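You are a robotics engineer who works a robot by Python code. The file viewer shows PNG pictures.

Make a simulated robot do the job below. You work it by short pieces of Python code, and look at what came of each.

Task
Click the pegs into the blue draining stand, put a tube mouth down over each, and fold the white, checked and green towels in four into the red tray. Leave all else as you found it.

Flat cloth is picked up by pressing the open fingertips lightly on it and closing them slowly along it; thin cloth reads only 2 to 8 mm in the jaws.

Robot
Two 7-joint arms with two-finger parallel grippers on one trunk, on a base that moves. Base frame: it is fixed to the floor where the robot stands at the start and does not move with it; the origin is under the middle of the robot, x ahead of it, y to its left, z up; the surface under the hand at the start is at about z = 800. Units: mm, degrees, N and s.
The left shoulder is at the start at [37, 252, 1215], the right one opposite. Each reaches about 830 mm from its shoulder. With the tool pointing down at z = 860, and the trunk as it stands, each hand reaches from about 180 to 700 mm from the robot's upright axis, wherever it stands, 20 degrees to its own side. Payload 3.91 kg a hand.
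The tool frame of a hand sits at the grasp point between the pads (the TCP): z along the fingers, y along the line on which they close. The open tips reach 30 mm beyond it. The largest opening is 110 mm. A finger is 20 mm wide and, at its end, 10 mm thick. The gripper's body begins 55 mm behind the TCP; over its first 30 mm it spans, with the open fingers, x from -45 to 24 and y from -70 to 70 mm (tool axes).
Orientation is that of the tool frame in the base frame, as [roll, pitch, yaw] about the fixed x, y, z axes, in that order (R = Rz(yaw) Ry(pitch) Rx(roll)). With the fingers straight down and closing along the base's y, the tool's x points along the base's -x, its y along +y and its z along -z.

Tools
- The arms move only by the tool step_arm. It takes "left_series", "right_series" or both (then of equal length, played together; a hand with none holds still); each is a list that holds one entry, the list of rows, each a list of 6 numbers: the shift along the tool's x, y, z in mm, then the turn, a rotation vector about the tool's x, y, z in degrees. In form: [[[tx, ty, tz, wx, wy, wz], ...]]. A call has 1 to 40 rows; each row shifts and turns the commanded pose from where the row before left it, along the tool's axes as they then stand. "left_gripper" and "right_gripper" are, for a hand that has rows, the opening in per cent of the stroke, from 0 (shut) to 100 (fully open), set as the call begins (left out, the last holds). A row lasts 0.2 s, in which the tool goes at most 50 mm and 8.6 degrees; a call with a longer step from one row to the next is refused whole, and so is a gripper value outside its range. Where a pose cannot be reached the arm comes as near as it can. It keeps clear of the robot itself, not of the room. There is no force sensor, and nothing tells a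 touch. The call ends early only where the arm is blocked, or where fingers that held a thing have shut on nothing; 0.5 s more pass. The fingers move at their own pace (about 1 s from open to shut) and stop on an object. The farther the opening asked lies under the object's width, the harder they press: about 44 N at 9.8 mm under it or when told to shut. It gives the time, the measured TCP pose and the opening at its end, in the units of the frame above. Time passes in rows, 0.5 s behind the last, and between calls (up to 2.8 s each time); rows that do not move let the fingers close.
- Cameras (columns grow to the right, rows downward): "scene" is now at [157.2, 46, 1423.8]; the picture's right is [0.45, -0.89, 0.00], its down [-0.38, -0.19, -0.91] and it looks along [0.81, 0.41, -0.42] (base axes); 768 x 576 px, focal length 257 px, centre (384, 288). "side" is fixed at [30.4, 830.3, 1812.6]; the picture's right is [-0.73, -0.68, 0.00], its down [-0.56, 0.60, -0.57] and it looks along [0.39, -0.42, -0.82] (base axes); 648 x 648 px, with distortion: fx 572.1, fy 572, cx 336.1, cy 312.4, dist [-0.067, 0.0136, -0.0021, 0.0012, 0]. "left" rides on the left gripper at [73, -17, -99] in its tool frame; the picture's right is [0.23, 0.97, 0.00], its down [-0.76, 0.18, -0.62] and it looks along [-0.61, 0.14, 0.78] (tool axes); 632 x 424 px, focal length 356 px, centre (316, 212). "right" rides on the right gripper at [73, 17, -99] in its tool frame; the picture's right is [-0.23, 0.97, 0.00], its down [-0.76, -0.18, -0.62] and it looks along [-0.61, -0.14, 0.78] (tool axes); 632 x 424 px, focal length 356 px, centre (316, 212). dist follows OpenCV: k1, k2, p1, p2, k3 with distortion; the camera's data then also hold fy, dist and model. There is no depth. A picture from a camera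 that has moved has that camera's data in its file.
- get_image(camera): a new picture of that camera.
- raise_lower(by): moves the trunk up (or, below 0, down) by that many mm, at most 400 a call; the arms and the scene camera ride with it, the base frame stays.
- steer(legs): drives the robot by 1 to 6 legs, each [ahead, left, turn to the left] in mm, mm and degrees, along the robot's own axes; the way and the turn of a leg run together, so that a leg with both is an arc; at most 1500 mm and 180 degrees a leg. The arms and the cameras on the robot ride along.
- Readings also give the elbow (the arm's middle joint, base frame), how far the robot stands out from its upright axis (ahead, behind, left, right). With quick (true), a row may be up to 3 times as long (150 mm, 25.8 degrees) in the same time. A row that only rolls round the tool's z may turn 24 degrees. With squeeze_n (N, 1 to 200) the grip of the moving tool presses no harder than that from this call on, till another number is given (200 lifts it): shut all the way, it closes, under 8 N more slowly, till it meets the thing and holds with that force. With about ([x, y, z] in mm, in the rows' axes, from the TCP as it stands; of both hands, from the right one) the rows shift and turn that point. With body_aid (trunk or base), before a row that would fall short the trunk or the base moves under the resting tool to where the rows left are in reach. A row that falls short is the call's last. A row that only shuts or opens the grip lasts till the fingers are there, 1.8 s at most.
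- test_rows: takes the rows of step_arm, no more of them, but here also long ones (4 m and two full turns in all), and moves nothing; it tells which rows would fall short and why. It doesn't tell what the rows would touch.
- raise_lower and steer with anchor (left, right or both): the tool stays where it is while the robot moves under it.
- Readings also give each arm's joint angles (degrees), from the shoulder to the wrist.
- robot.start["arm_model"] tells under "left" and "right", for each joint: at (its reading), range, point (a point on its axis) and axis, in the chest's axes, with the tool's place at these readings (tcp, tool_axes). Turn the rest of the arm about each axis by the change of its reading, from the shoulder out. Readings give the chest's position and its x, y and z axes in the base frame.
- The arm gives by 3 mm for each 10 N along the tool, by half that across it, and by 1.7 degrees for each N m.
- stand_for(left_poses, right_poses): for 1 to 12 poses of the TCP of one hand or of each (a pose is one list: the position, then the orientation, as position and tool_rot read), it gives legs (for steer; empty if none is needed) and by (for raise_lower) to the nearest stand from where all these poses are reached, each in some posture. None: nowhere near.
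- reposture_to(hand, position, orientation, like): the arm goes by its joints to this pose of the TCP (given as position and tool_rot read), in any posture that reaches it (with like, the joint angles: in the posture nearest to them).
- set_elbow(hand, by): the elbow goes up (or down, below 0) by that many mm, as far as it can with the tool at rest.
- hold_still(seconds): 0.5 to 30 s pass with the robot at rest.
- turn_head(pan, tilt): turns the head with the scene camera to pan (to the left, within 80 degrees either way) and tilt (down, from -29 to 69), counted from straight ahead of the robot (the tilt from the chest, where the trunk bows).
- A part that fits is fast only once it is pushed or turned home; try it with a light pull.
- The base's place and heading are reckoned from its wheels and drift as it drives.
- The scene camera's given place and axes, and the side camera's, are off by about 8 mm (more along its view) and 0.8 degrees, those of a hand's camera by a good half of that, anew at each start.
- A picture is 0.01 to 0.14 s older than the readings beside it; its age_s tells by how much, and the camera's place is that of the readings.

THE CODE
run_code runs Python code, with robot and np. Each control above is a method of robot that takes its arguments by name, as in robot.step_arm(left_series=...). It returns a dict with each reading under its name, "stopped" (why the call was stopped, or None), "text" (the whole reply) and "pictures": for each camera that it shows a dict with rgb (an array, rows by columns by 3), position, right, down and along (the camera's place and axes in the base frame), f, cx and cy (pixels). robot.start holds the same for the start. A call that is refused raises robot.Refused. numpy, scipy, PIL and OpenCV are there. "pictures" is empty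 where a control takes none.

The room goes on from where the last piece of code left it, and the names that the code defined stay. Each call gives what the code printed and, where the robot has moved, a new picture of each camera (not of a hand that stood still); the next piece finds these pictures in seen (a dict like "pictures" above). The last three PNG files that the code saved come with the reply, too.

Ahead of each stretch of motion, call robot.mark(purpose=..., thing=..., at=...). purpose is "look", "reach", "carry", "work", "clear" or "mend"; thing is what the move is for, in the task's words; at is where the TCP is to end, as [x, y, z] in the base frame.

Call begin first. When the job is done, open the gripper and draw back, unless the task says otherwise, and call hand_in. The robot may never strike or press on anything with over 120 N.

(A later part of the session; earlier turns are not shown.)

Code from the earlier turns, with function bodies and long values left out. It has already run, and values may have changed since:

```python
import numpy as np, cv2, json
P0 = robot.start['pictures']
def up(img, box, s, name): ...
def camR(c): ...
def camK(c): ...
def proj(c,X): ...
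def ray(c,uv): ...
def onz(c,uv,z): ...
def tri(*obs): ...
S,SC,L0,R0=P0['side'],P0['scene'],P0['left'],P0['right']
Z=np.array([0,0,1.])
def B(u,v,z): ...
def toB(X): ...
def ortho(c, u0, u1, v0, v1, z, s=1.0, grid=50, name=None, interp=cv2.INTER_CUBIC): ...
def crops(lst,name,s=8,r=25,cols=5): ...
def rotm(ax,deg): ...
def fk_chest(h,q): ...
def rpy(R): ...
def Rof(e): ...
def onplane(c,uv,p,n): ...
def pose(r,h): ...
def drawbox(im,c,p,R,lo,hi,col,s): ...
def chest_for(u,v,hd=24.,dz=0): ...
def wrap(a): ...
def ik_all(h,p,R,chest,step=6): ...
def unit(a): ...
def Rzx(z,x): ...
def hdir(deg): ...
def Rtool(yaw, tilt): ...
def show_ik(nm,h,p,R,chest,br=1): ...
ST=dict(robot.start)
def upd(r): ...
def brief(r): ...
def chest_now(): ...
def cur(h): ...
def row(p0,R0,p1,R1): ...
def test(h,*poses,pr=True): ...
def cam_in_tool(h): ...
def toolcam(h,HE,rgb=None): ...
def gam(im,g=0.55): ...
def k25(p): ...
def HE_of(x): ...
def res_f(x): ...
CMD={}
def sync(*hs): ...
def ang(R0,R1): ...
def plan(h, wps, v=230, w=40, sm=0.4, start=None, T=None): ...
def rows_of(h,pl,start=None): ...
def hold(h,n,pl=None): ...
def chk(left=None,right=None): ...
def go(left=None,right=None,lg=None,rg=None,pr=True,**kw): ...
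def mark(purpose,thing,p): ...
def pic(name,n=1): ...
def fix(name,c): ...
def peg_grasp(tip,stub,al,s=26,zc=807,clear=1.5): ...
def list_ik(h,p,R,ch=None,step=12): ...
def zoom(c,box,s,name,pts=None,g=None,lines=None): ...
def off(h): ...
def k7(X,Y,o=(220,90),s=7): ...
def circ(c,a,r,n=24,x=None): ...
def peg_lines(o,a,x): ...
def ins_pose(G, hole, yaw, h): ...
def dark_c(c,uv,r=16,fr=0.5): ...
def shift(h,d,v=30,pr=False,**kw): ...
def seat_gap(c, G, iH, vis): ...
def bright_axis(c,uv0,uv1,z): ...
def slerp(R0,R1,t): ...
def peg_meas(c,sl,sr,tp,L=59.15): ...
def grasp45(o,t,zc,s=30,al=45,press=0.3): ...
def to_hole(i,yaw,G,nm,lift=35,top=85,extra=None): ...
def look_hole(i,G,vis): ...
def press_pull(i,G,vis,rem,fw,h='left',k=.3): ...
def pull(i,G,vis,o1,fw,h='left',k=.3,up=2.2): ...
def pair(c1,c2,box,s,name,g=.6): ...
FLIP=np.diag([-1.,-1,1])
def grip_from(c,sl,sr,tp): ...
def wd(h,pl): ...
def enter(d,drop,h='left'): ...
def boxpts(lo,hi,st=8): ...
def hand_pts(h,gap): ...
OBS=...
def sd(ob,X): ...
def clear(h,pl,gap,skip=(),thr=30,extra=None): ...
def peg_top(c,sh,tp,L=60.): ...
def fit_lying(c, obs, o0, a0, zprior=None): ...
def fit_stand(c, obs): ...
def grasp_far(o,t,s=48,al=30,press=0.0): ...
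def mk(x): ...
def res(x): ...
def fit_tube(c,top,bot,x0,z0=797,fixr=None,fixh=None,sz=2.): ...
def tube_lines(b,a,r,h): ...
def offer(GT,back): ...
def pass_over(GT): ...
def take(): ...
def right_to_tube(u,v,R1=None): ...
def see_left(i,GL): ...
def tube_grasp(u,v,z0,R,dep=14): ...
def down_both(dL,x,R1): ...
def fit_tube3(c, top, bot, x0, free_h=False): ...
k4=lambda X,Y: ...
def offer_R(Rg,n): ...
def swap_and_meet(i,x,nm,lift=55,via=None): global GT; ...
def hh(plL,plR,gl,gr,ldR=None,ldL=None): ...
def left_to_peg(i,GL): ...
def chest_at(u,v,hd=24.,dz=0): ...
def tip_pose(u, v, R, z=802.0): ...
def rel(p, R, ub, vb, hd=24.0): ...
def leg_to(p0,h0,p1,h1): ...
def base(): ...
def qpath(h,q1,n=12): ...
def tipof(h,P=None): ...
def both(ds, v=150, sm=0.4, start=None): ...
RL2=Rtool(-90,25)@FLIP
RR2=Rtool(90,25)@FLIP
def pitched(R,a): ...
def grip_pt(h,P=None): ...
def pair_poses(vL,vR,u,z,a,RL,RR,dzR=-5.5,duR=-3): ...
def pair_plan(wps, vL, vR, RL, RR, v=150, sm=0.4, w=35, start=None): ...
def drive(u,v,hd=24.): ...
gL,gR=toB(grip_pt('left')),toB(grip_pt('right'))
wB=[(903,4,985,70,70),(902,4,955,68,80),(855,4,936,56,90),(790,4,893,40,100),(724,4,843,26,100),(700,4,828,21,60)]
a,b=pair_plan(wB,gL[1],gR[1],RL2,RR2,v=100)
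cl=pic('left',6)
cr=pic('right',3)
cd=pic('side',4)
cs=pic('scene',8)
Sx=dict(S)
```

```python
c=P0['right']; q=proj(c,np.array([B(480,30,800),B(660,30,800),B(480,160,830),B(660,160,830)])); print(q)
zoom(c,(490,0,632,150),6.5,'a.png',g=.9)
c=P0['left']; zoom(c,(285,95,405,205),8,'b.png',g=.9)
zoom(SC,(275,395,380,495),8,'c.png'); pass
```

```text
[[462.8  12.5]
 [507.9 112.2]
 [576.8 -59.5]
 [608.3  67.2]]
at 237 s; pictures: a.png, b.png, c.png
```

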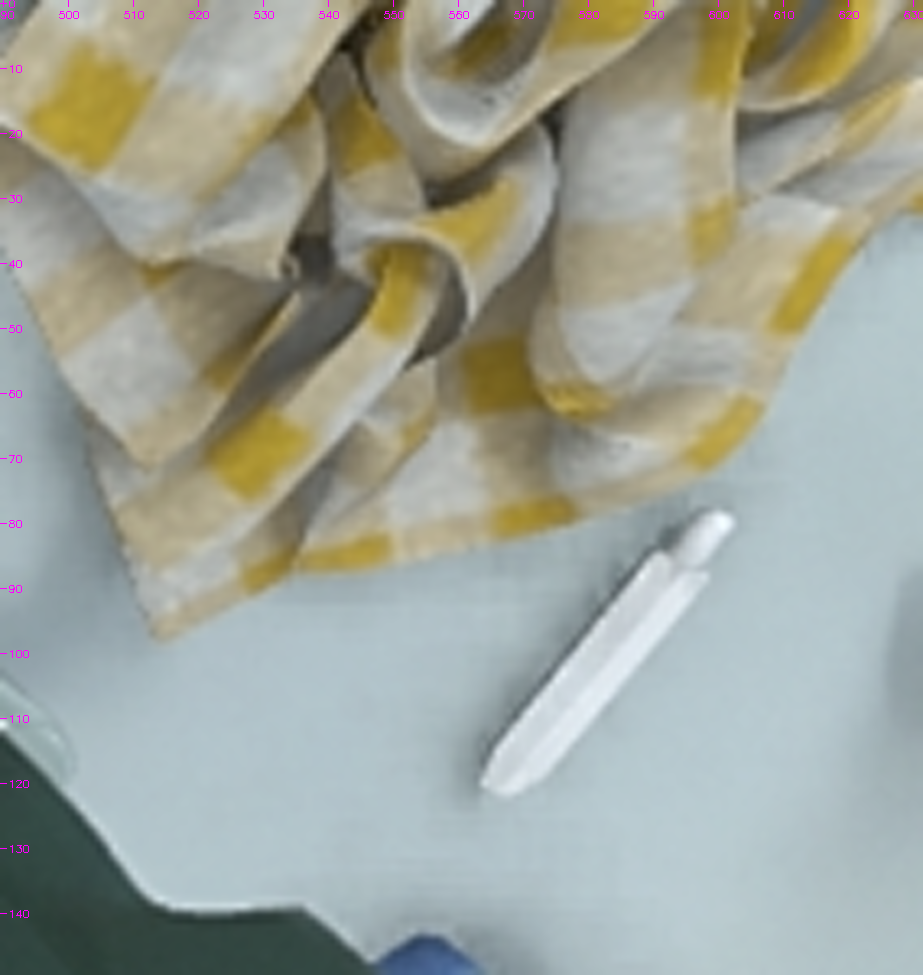

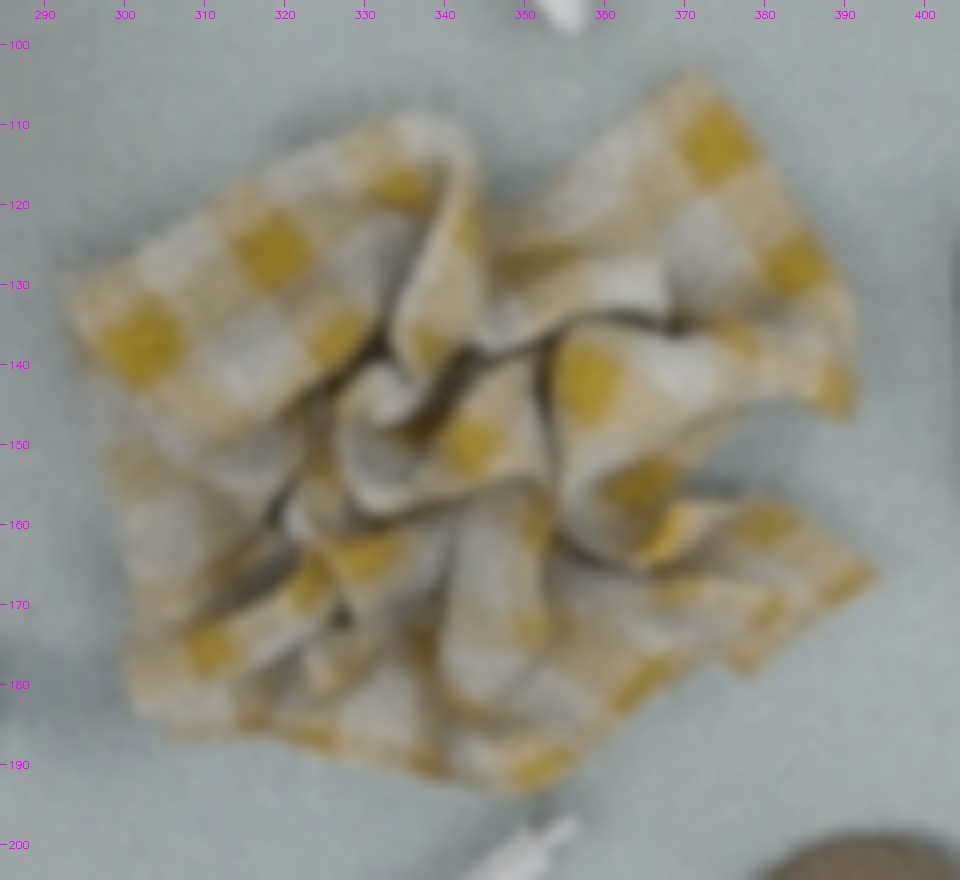

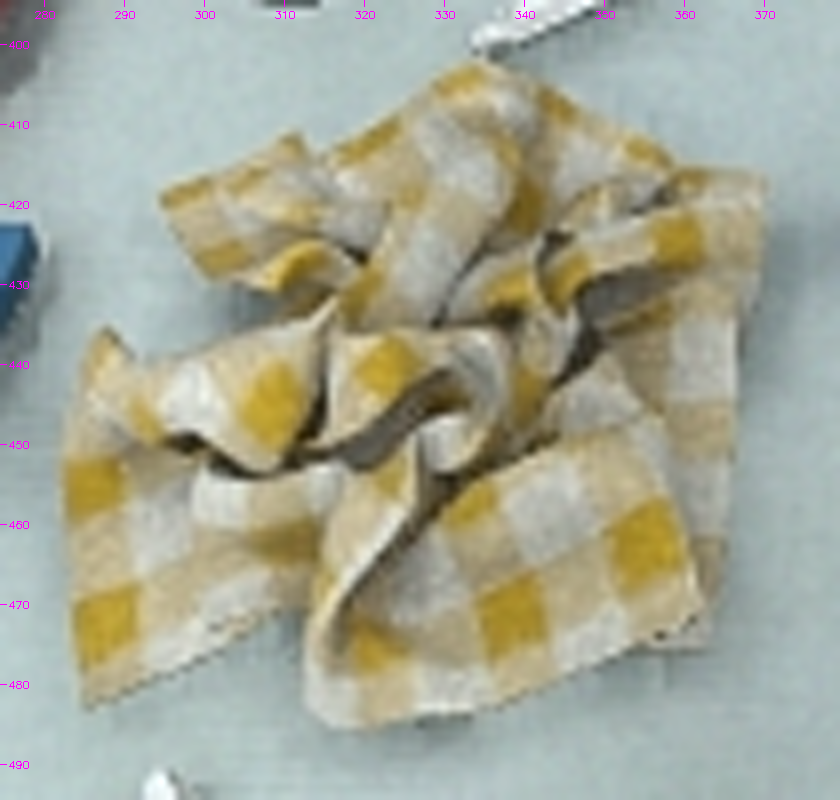

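```python
for k in ['peg0','peg1','peg2','peg3','peg4','flask1','flask2','e1','e2','e3','e4']:
    t=OBS[k]; OBS[k]=(t[0],t[1]-5,t[2]+3,t[3])
RLd=Rtool(-125,18)@FLIP; RRa=Rtool(30,28)@FLIP
pLd=tip_pose(628,262,RLd,935); pRa=tip_pose(470,195,RRa,925)
ch=chest_at(87,200); show_ik('D','left',pLd,RLd,ch); show_ik('A','right',pRa,RRa,ch); show_ik('Dlow','left',pLd-130*Z,RLd,ch); show_ik('Alow','right',pRa-125*Z,RRa,ch)
clear('left',[(tip_pose(622,245,RLd,804),RLd)],45,thr=35)
qL,QL=rel(pLd,RLd,87,200,23.6); qR,QR=rel(pRa,RRa,87,200,23.6)
pl_,Rl_=CMD['left']; pr_,Rr_=CMD['right']
a=plan('left',[(pl_+B(-6,3,50),Rl_,110),(pl_+B(-25,15,115),slerp(Rl_,QL,.35)),(qL,QL)],w=42)
b=plan('right',[(pr_+B(-6,-3,50),Rr_,110),(pr_+B(-40,-10,125),slerp(Rr_,QR,.3)),(qR,QR)],w=42)
clear('left',a,34,thr=25,skip=('tray',)); clear('right',b,34,thr=25,skip=('tray',)); print(hh(a,b,34,34))
ok=chk(left=a,right=b)
```

```text
D left n 19 marg 39 [ 122.   22. -102.   79.  -64.   76.  -72.] elb [ 468.  547. 1186.] d 532 elb z 1015..1305
A right n 20 marg 12 [ 155.    6. -129.  132. -118.   42.  108.] elb [ 417.  -61. 1349.] d 314 elb z 957..1403
Dlow left n 22 marg 43 [106.  20. -99.  73. -77.  71. -75.] elb [ 467.  537. 1094.] d 549 elb z 926..1209
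Alow right n 21 marg 19 [ 122.   11. -127.  125. -140.   60.  104.] elb [ 478.  -91. 1172.] d 349 elb z 840..1279
clear left {('stand', 'fing'): (20, 0), ('bench', 'fing'): (3, 0), ('flask1', 'body'): (31, 0), ('peg0', 'body'): (30, 0)}
clear left {('bench', 'fing'): (19, 0)}
clear right {('bench', 'fing'): (14, 0)}
[38, 40, 43, 48, 53, 48, 37, 29, 30, 42, 57, 64]
test(12 rows): every row is in reach
at 237 s; pictures: scene, side
```

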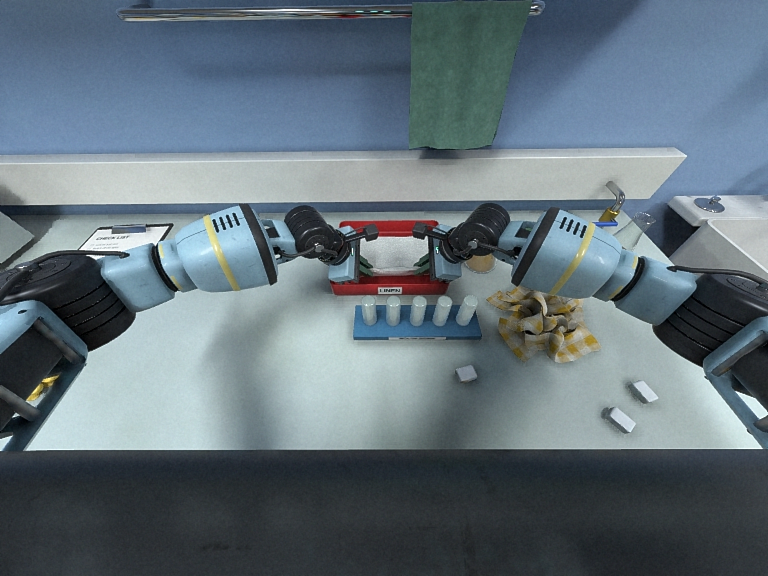

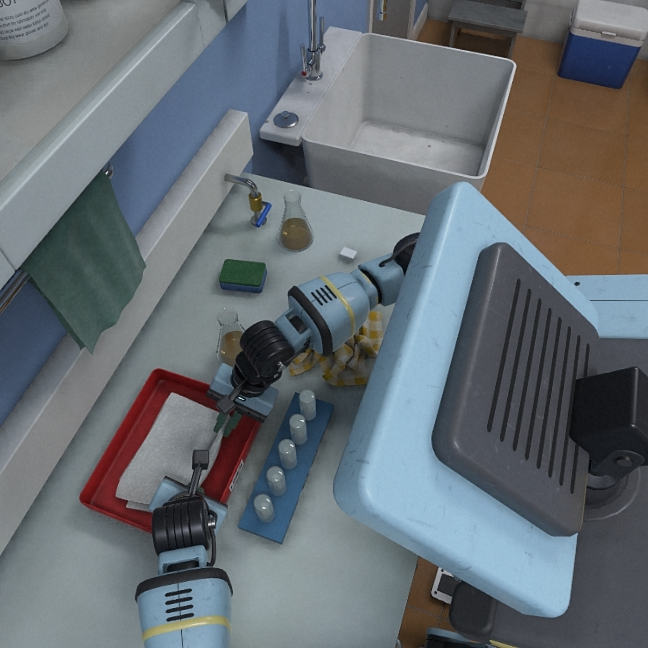

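```python
qL,QL=rel(pLd,RLd,87,225,23.6); qR,QR=rel(pRa+8*Z,RRa,87,225,23.6)
a=plan('left',[(pl_+B(-6,3,50),Rl_,110),(pl_+B(-20,25,115),slerp(Rl_,QL,.35)),(qL,QL)],w=42)
b=plan('right',[(pr_+B(-6,-3,50),Rr_,110),(pr_+B(-40,-20,130),slerp(Rr_,QR,.3)),(qR,QR)],w=42)
clear('left',a,34,thr=25,skip=('tray',)); clear('right',b,34,thr=25,skip=('tray',)); print(hh(a,b,34,34))
if chk(left=a,right=b):
    mark('clear','white towel',pr_+50*Z); go(left=hold('left',1),right=hold('right',1),lg=34,rg=34,pr=False); go(left=a,right=b)
cd=pic('side',4); zoom(cd,(70,360,280,560),4.5,'a.png'); pass
```

```text
clear left {('bench', 'fing'): (19, 0)}
clear right {('bench', 'fing'): (14, 0)}
[38, 40, 44, 54, 67, 64, 48, 33, 31, 43, 58, 65]
test(12 rows): every row is in reach
t=244.6 stopped=None
 left: uvz=[627.6 524.7 966.6] gap=34.1 q=[111, 18, -84, 76, -79, 86, -67] elb=[ 474.  817. 1130.]
 right: uvz=[465.3 454.5 964.2] gap=34.4 q=[95, 27, -75, 136, -127, 98, 70] elb=[ 439.  118. 1048.]
   left meas-cmd [-0.3 -0.8 -0. ] ang 0.39
   right meas-cmd [-0.1 -1.5  0. ] ang 0.20
at 245 s; pictures: scene, right, left, side, a.png
```

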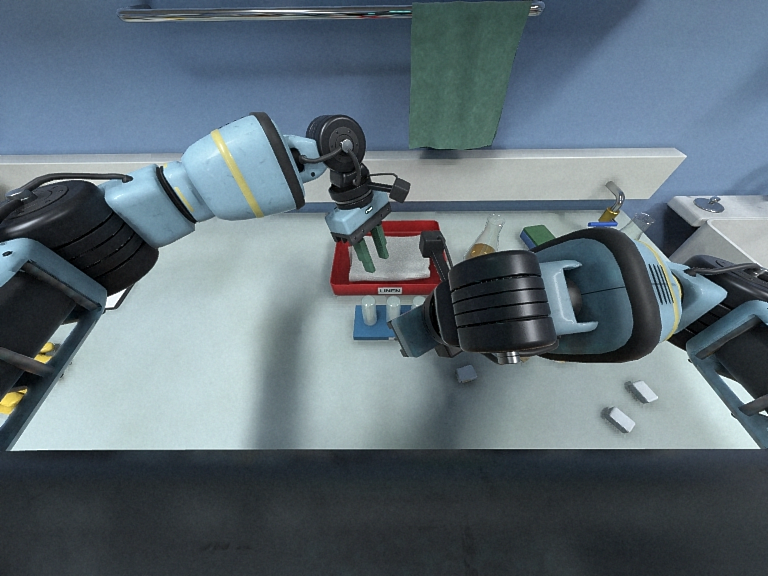

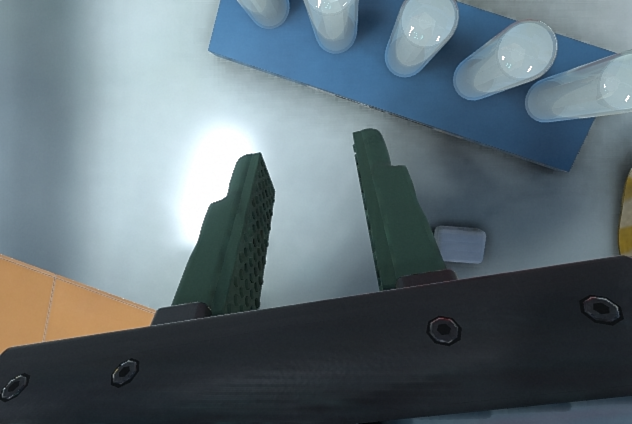

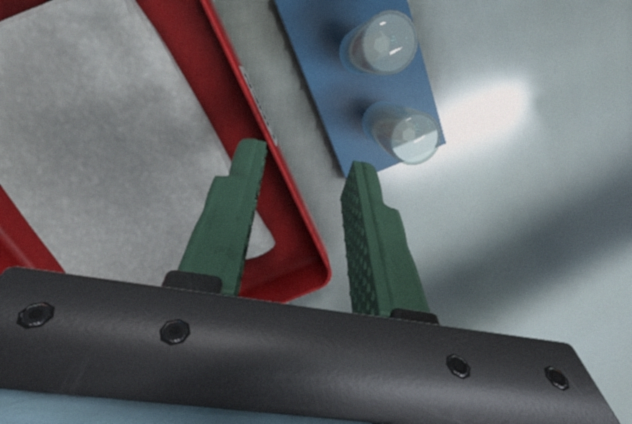

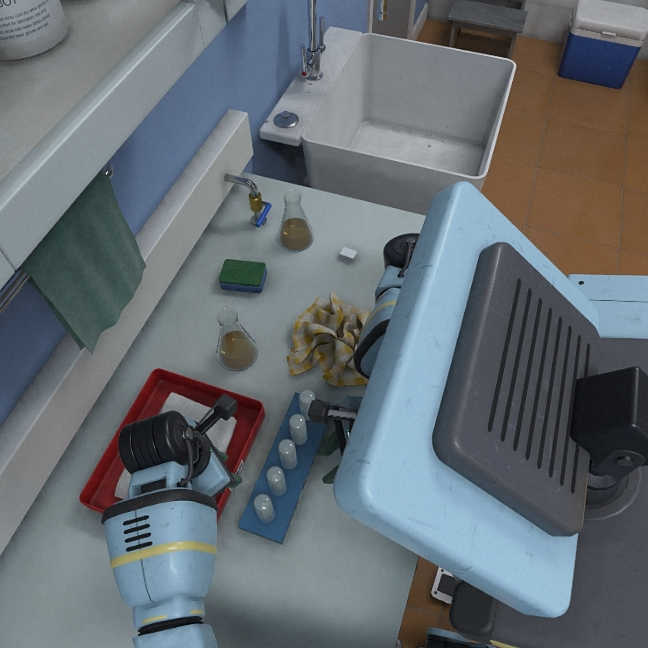

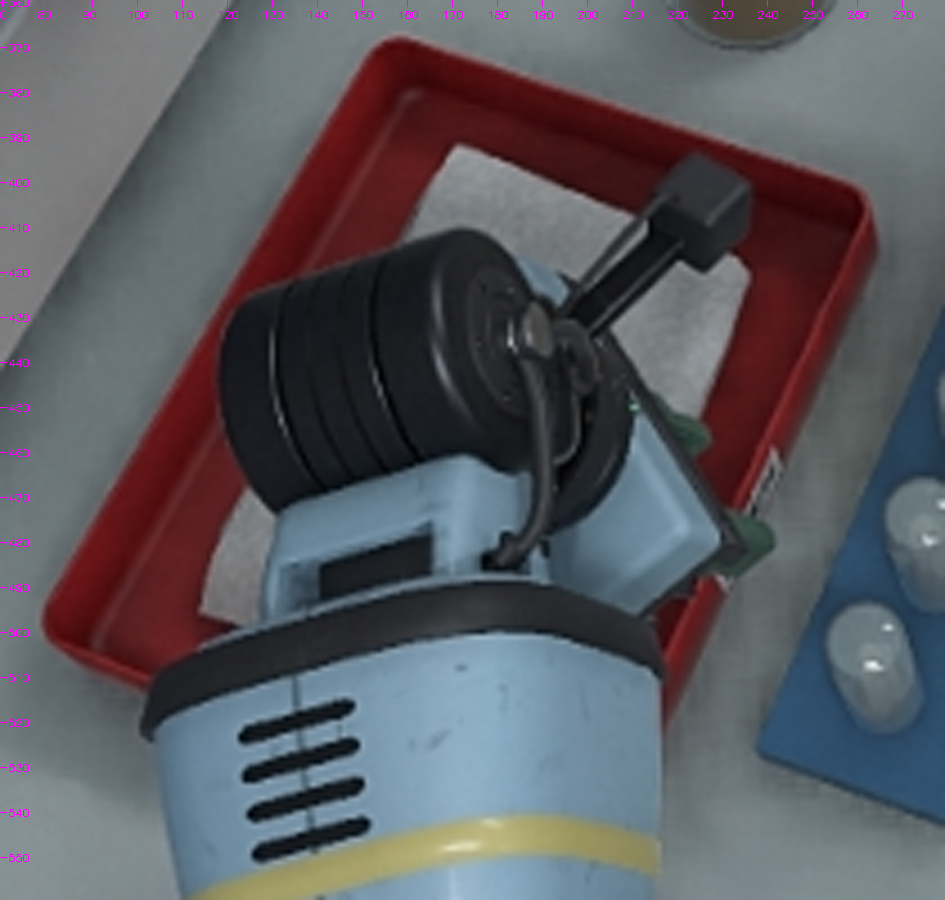

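```python
mark('reach','checked towel',tip_pose(495,212,RRa,800))
drive(87,225)
cl=pic('left',6); cr=pic('right',3); ortho(cl,540,700,160,320,805,5.5,name='a.png',grid=20); ortho(cr,440,680,120,320,800,4,name='b.png',grid=20); cd=pic('side',4); zoom(cd,(70,350,280,560),4.2,'c.png'); pass
```

```text
None [ 90.2 230.4   0. ] 24.3
t=247.3 stopped=None
 left: uvz=[628.2 262.4 967. ] gap=34.1 q=[111, 18, -84, 76, -79, 86, -67] elb=[ 473.  556. 1131.]
 right: uvz=[466.5 191.6 964.7] gap=34.4 q=[94, 27, -75, 136, -127, 98, 69] elb=[ 441. -145. 1048.]
at 247 s; pictures: scene, right, left, side, a.png, b.png, c.png
```

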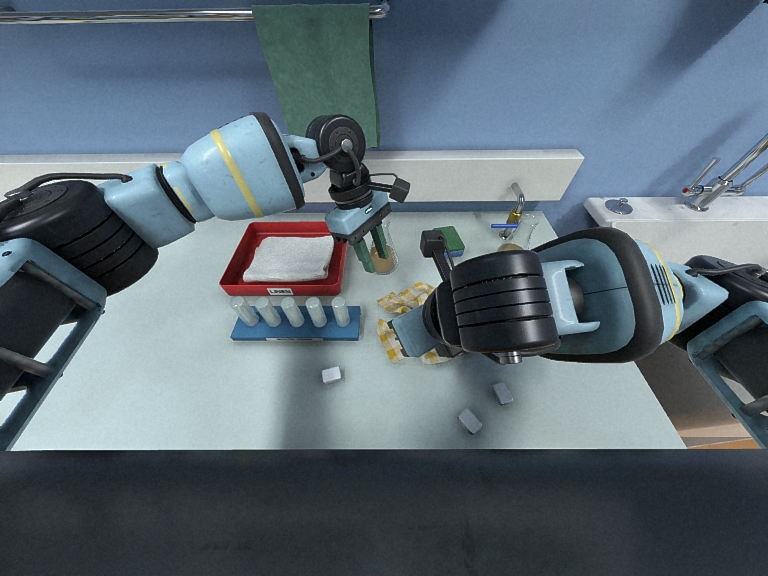

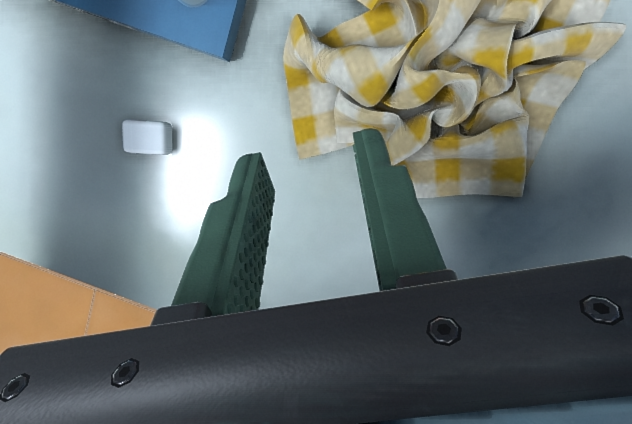

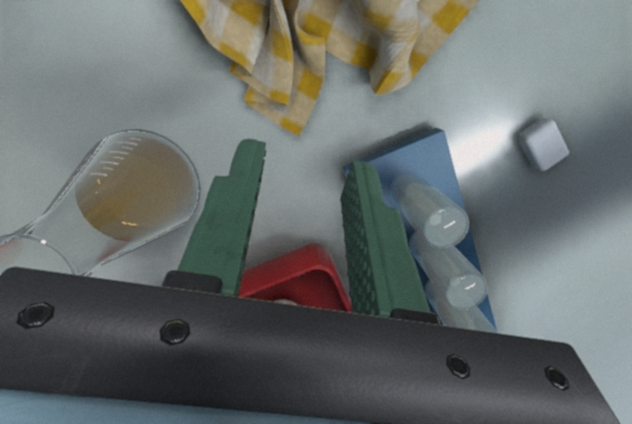

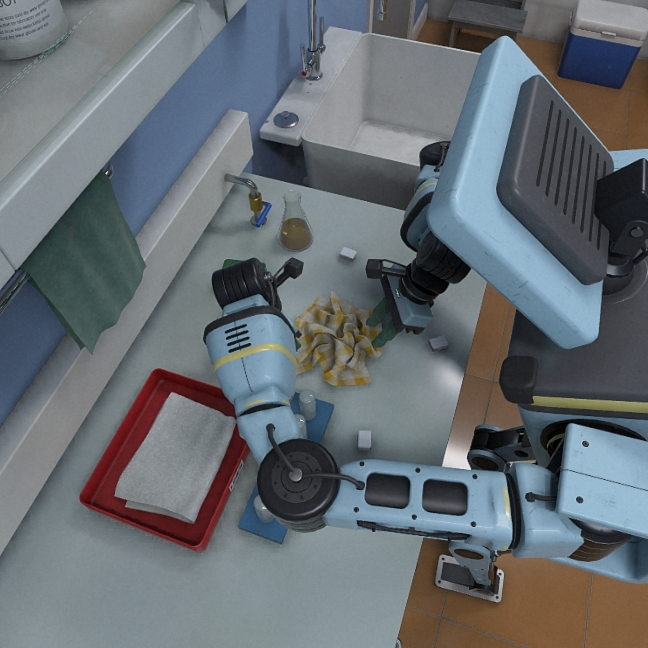

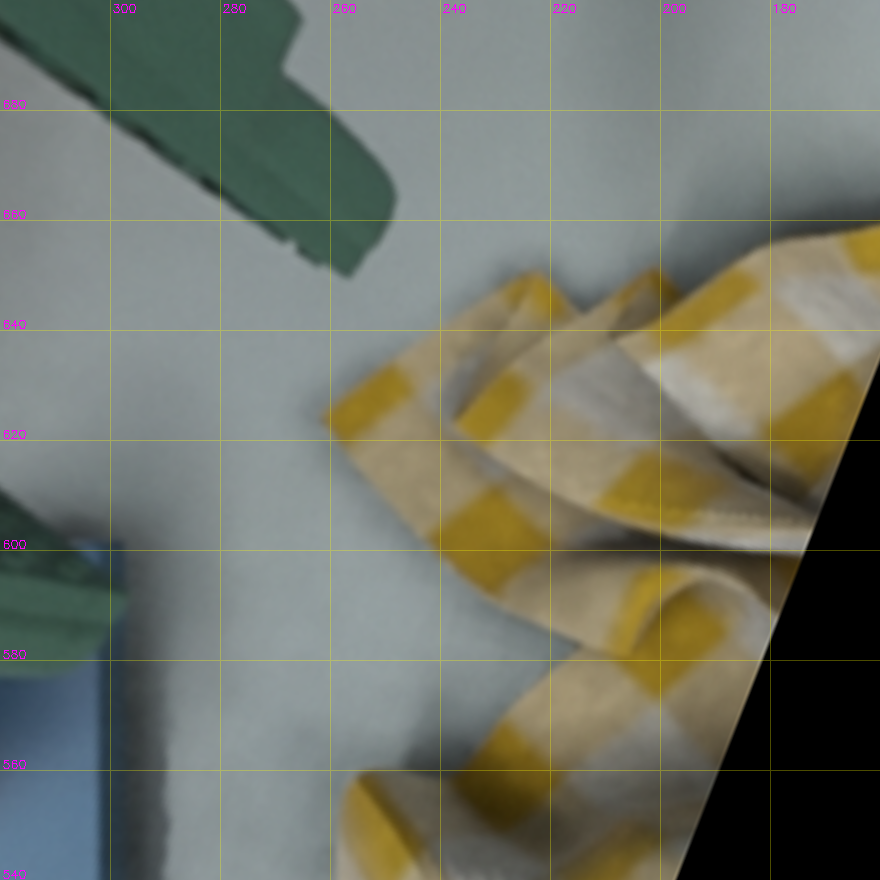

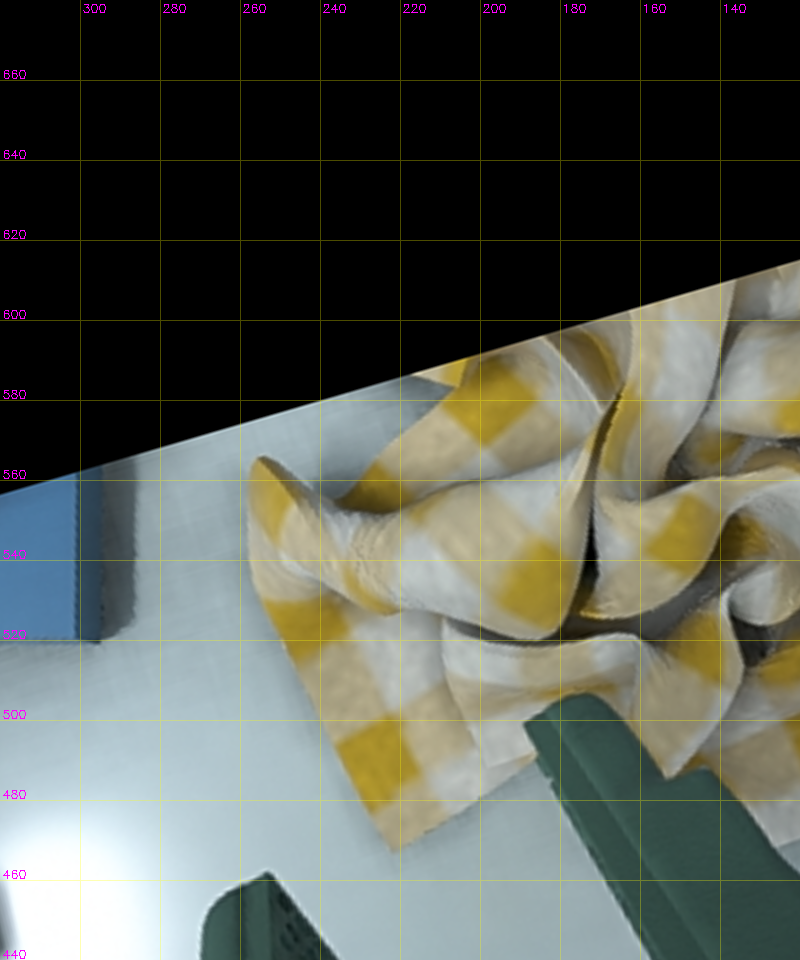

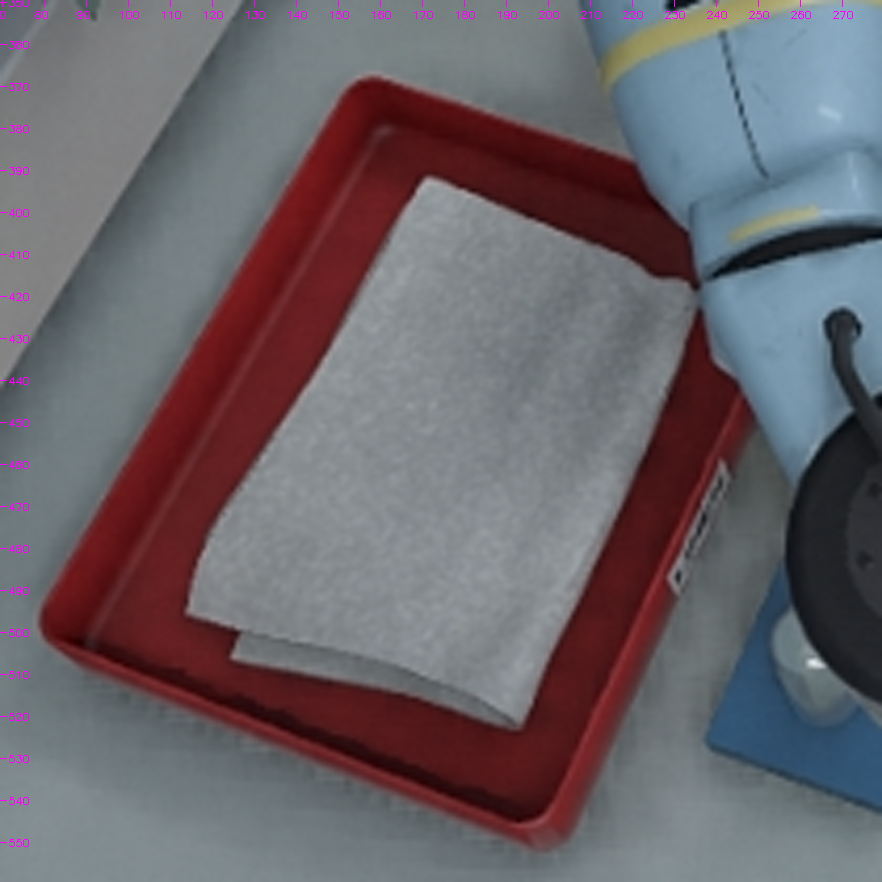

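```python
qf=proj(cl,B(623,238,805)); qd=proj(cl,B(624,262,805)); print(qf,qd,toB(cl['position']))
for nm,o in [('flap',((cl,qf),(Sx,(296.5,363.8)))),('D',((cl,qd),(Sx,(290.5,375.7))))]:
    X,e=tri(*o); print(nm,toB(X),np.round(e,1))
cs=pic('scene',8); zoom(cs,(365,275,445,335),11,'a.png'); zoom(cl,(210,0,350,145),6,'b.png',g=.8); pass
```

```text
[287.  105.3] [298.4 135.9] [ 613.9  217.7 1081.2]
flap [621.7 237.  813. ] [1.1 1.1]
D [624.1 262.  805.1] [0.1 0.1]
at 247 s; pictures: a.png, b.png
```

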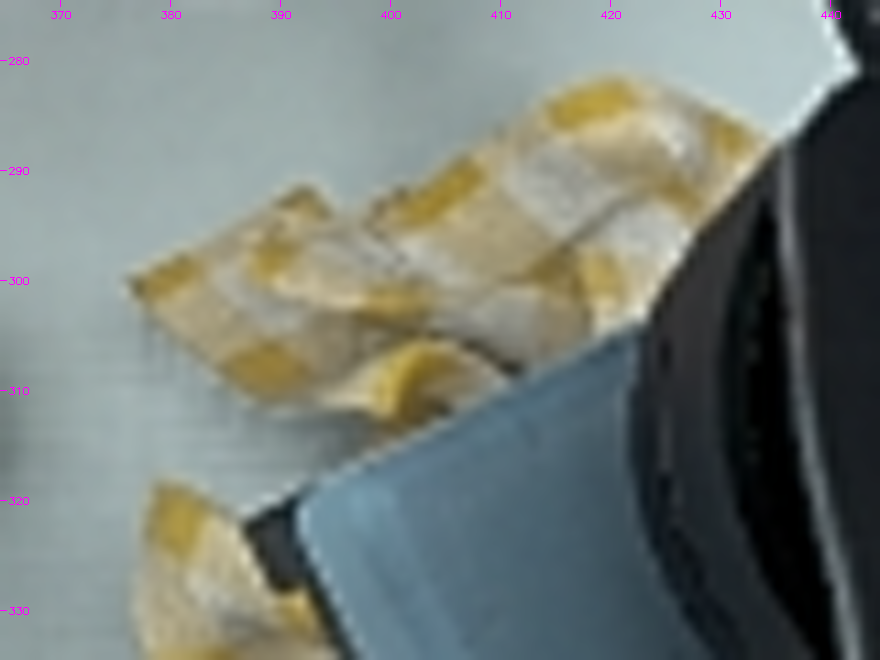

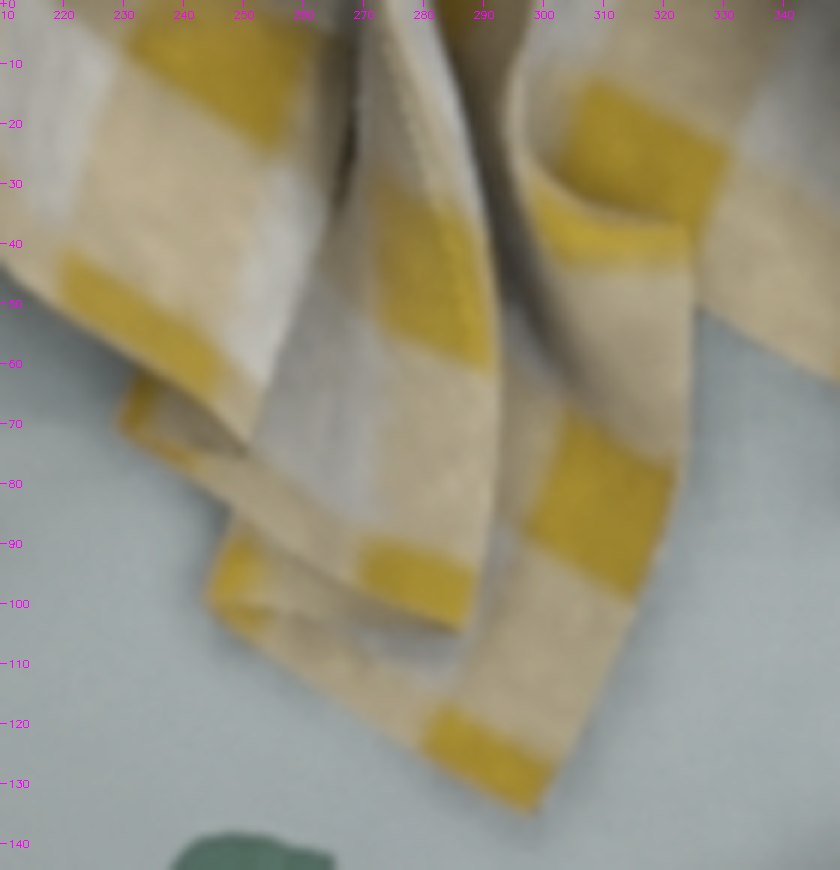

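```python
RD=Rtool(-45,0)@FLIP; pD=tip_pose(607,241,RD,802.5); RA=Rtool(118,8)@FLIP
pl_,Rl_=CMD['left']; pr_,Rr_=CMD['right']
a=plan('left',[(pD+75*Z,slerp(Rl_,RD,.8)),(pD+22*Z,RD)],w=42)
pAh=tip_pose(430,205,RA,880)
b=plan('right',[(pAh,RA)],w=42)
clear('left',a,38,thr=30); clear('right',b,38,thr=30); print(hh(a,b,38,38))
mark('reach','checked towel',pD)
if chk(left=a,right=b): go(left=a,right=b,lg=38,rg=38)
cl=pic('left',6); 
def foot(P,g):
    p,R=P; return [np.array([p+R@np.array([x,s*y,30.]) for x,y in [(-10,g/2),(10,g/2),(10,g/2+10),(-10,g/2+10),(-10,g/2)]]) for s in (1,-1)]
zoom(cl,(200,40,420,260),4,'a.png',g=.8,lines=foot((pD+2.5*Z,RD),38)); ortho(cl,550,670,180,300,805,7,name='b.png',grid=20); pass
```

```text
clear left {('stand', 'fing'): (29, 11), ('bench', 'fing'): (24, 11)}
clear right {}
[64, 68, 82, 66, 60, 66, 66, 63, 56, 57, 56, 54, 54]
test(13 rows): every row is in reach
t=250.4 stopped=None
 left: uvz=[606.4 242.3 853.7] gap=38.1 q=[108, 11, -98, 80, -96, 80, 25] elb=[ 476.  516. 1103.]
 right: uvz=[427.1 211.8 911.1] gap=37.5 q=[100, 22, -85, 122, -100, 89, -19] elb=[ 458. -118. 1072.]
   left meas-cmd [-0.6  1.3 -0.8] ang 0.17
   right meas-cmd [-0.2  1.7  0. ] ang 0.20
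at 250 s; pictures: scene, right, left, side, a.png, b.png
```

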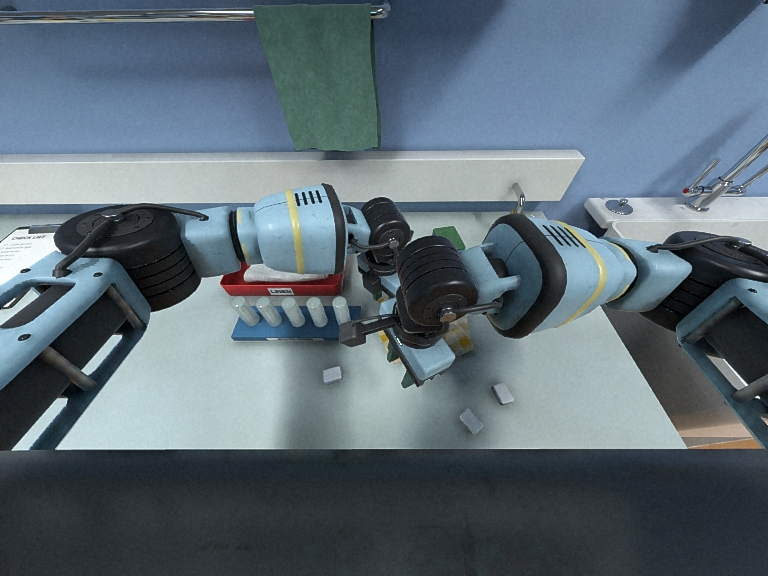

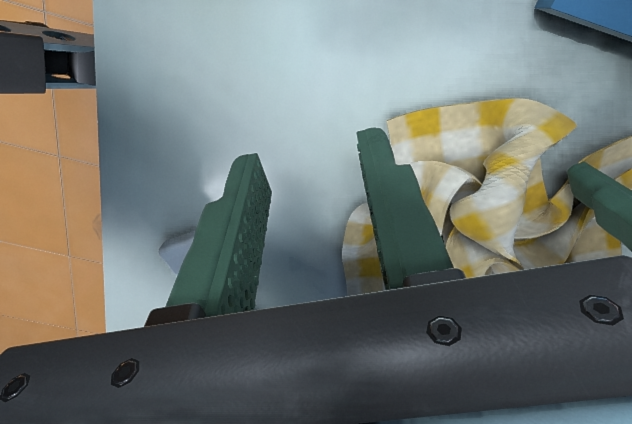

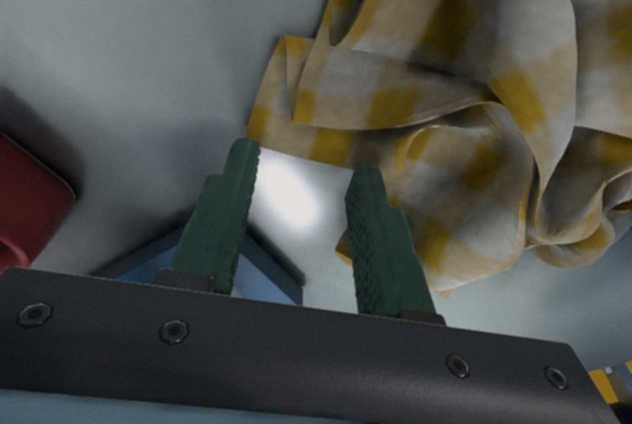

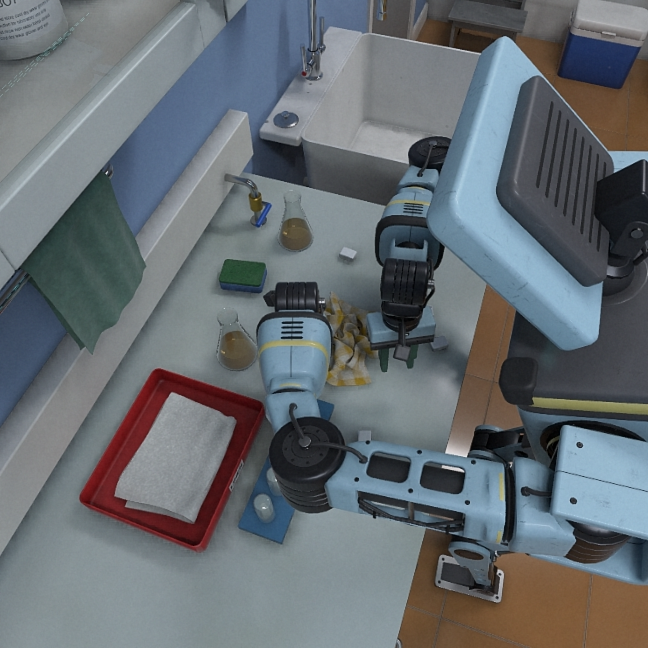

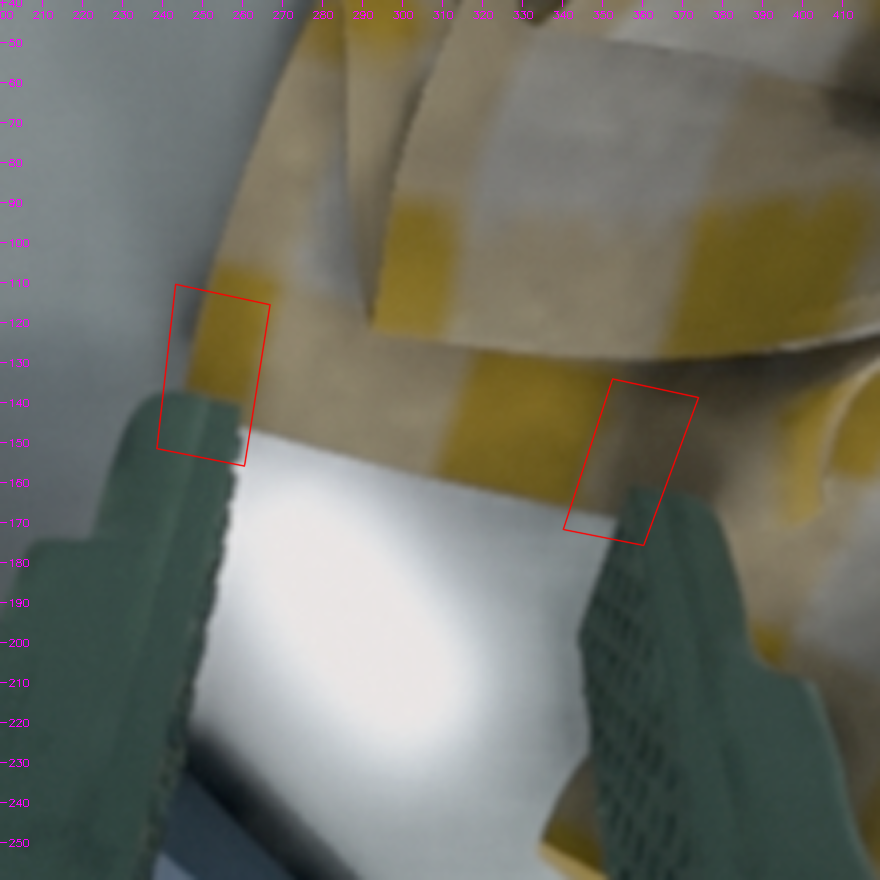

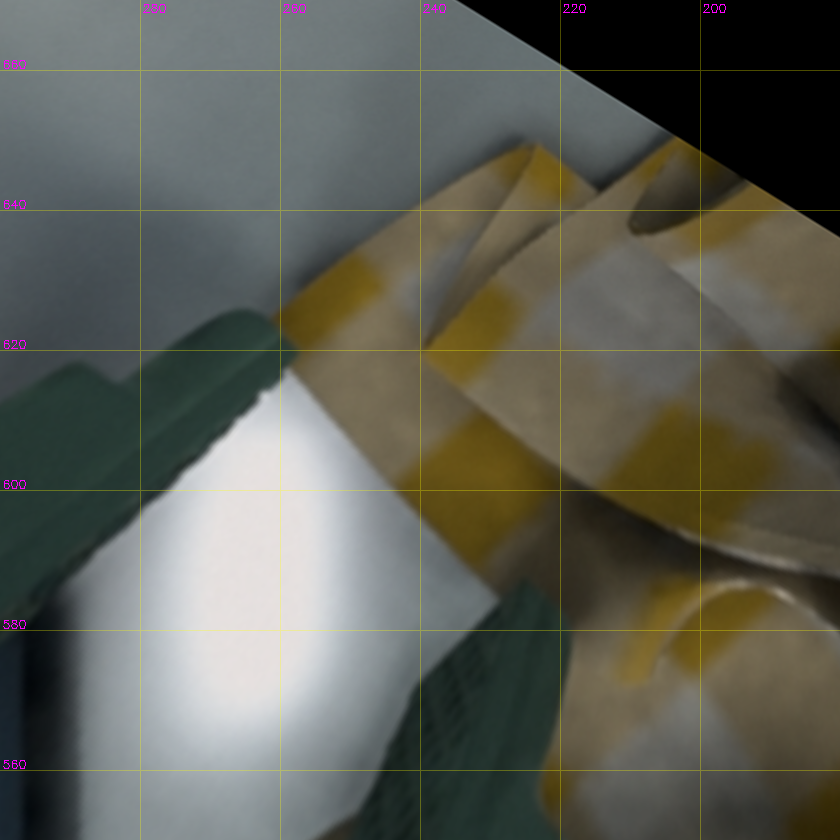

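```python
print(ST['time_s'],tipof('left'),tipof('right'))
oL=off('left'); pD2=pD+B(.6,-1.0,0)
a=plan('left',[(pD2+8*Z,RD,70),(pD2,RD,25)],sm=.2)
mark('reach','checked towel',pD2)
if chk(left=a):
    go(left=a,pr=False); give=toB(off('left')-oL); print('give',give,tipof('left'))
    if 1.2<give[2]<5:
        mark('work','checked towel',pD2); go(left=hold('left',1),lg=0,squeeze_n=30,pr=False); print('gap',ST['left_finger_gap'])
cl=pic('left',6); zoom(cl,(200,40,420,260),4,'a.png',g=.8); cr=pic('right',3); ortho(cr,440,620,150,300,800,5,name='b.png',grid=20); pass
```

```text
250.4 [606.3 242.3 823.7] [429.7 206.7 880. ]
test(4 rows): every row is in reach
give [ 0.4 -0.3  3.7] [607.3 241.  805.4]
gap 2.2
at 253 s; pictures: scene, left, side, a.png, b.png
```

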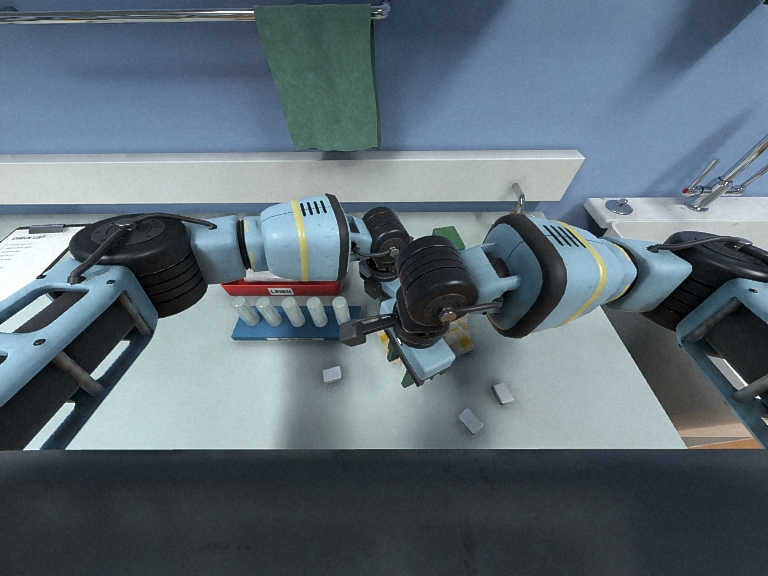

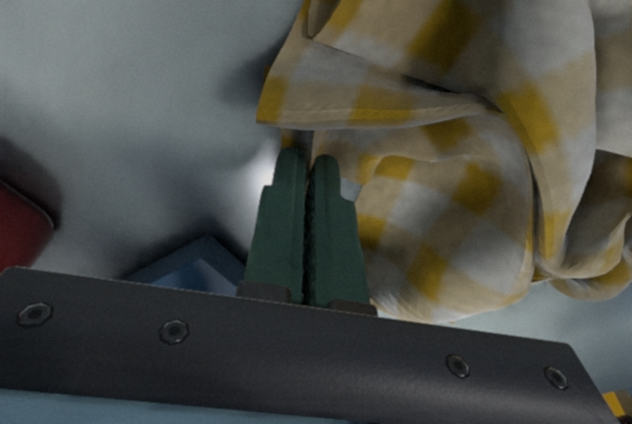

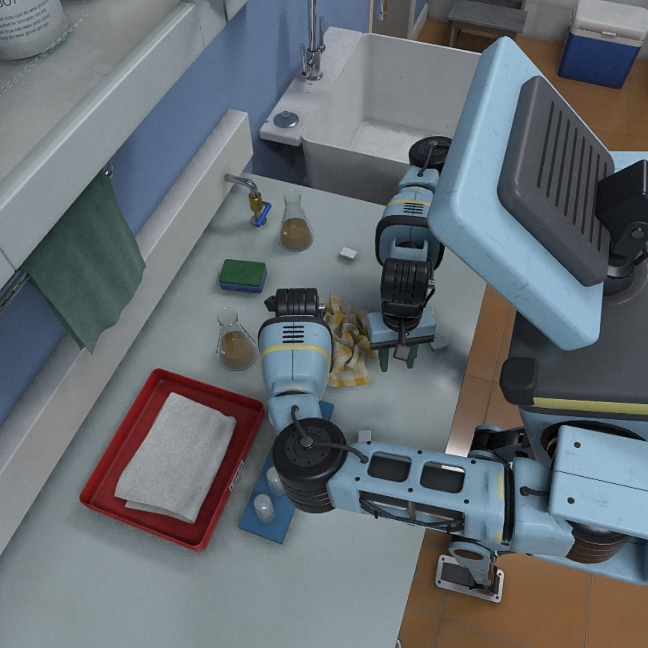

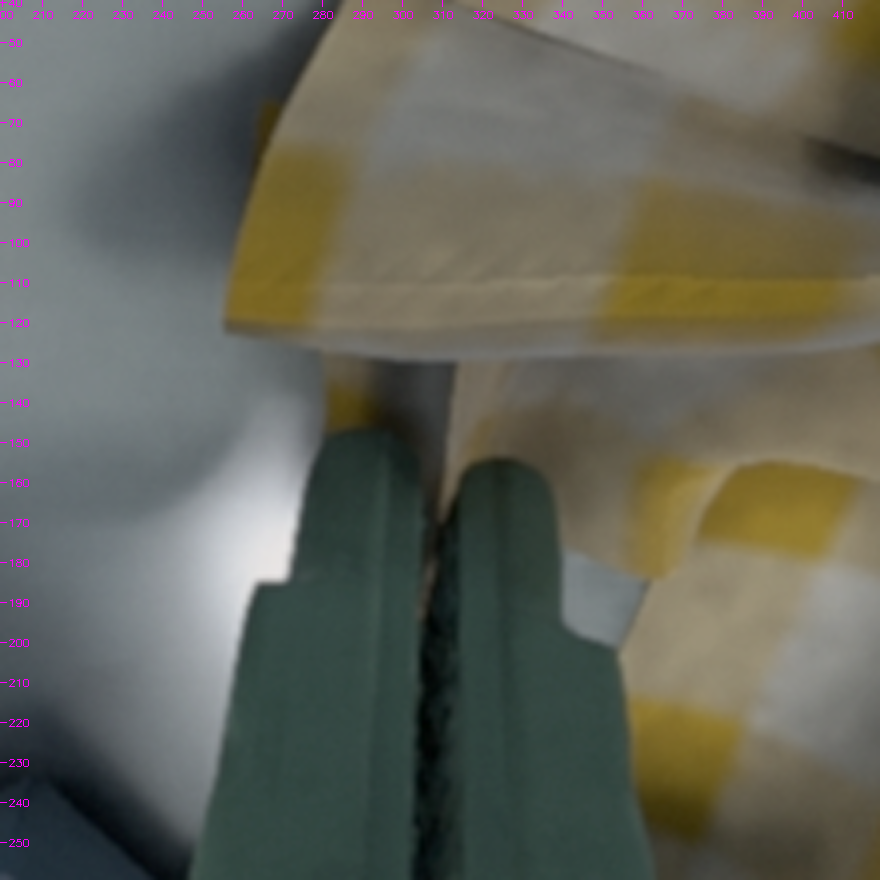

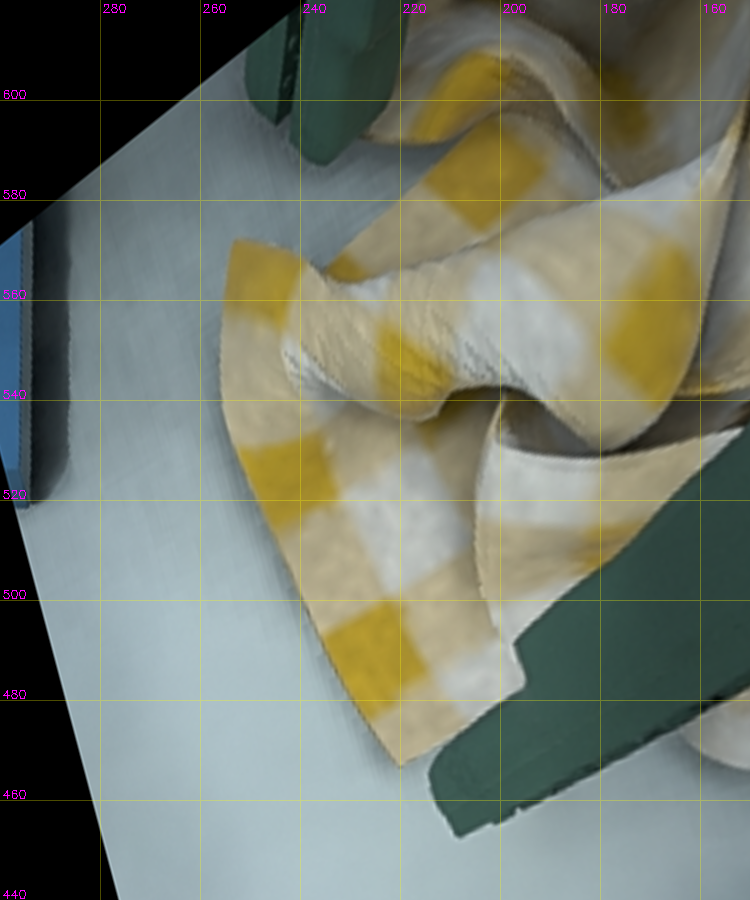

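```python
def lean(R,hd,a): 
    # turn so that the fingers lean a degrees more toward heading hd
    return rotm(np.cross(-Z,hdir(hd)),a)@R
def at_tip(p,R): return p-30*R[:,2]
RD2=lean(Rtool(-68,0)@FLIP,-158,20); pD3=at_tip(B(645,258,850),RD2)
RA=Rtool(117,8)@FLIP; pA=tip_pose(501,215,RA,797)
pl_,Rl_=CMD['left']
a=plan('left',[(pl_+B(4,4,22),Rl_,70),(pD3,RD2,100)])
b=plan('right',[(pA+B(-30,-5,55),RA,90),(pA+24*Z,RA,90)],T=len(a)+1)
clear('left',a,3,thr=30); clear('right',b,38,thr=30); print(hh(a,b,3,38),wd('left',a)[-1])
mark('reach','checked towel',pA)
if chk(left=a,right=b): go(left=a,right=b)
cr=pic('right',3); zoom(cr,(200,40,420,260),4,'a.png',g=.9,lines=foot((pA+2.5*Z,RA),38)); ortho(cr,440,620,150,300,800,5,name='b.png',grid=20); pass
```

```text
clear left {('bench', 'fing'): (5, 0), ('flask1', 'body'): (8, 7), ('flask1', 'cam'): (0, 7)}
clear right {('bench', 'fing'): (20, 8)}
[56, 47, 44, 49, 56, 65, 68, 66, 63] 608.0
test(9 rows): every row is in reach
t=255.2 stopped=None
 left: uvz=[654.  262.9 878.3] gap=2.2 q=[106, 5, -89, 49, -79, 91, -24] elb=[ 477.  481. 1095.]
 right: uvz=[498.9 221.2 852. ] gap=37.5 q=[97, 20, -88, 105, -104, 83, -32] elb=[ 455. -105. 1049.]
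   left meas-cmd [-0.5  1.1  0.1] ang 0.24
   right meas-cmd [ 0.5  1.1 -0.1] ang 0.24
at 255 s; pictures: scene, right, left, side, a.png, b.png
```

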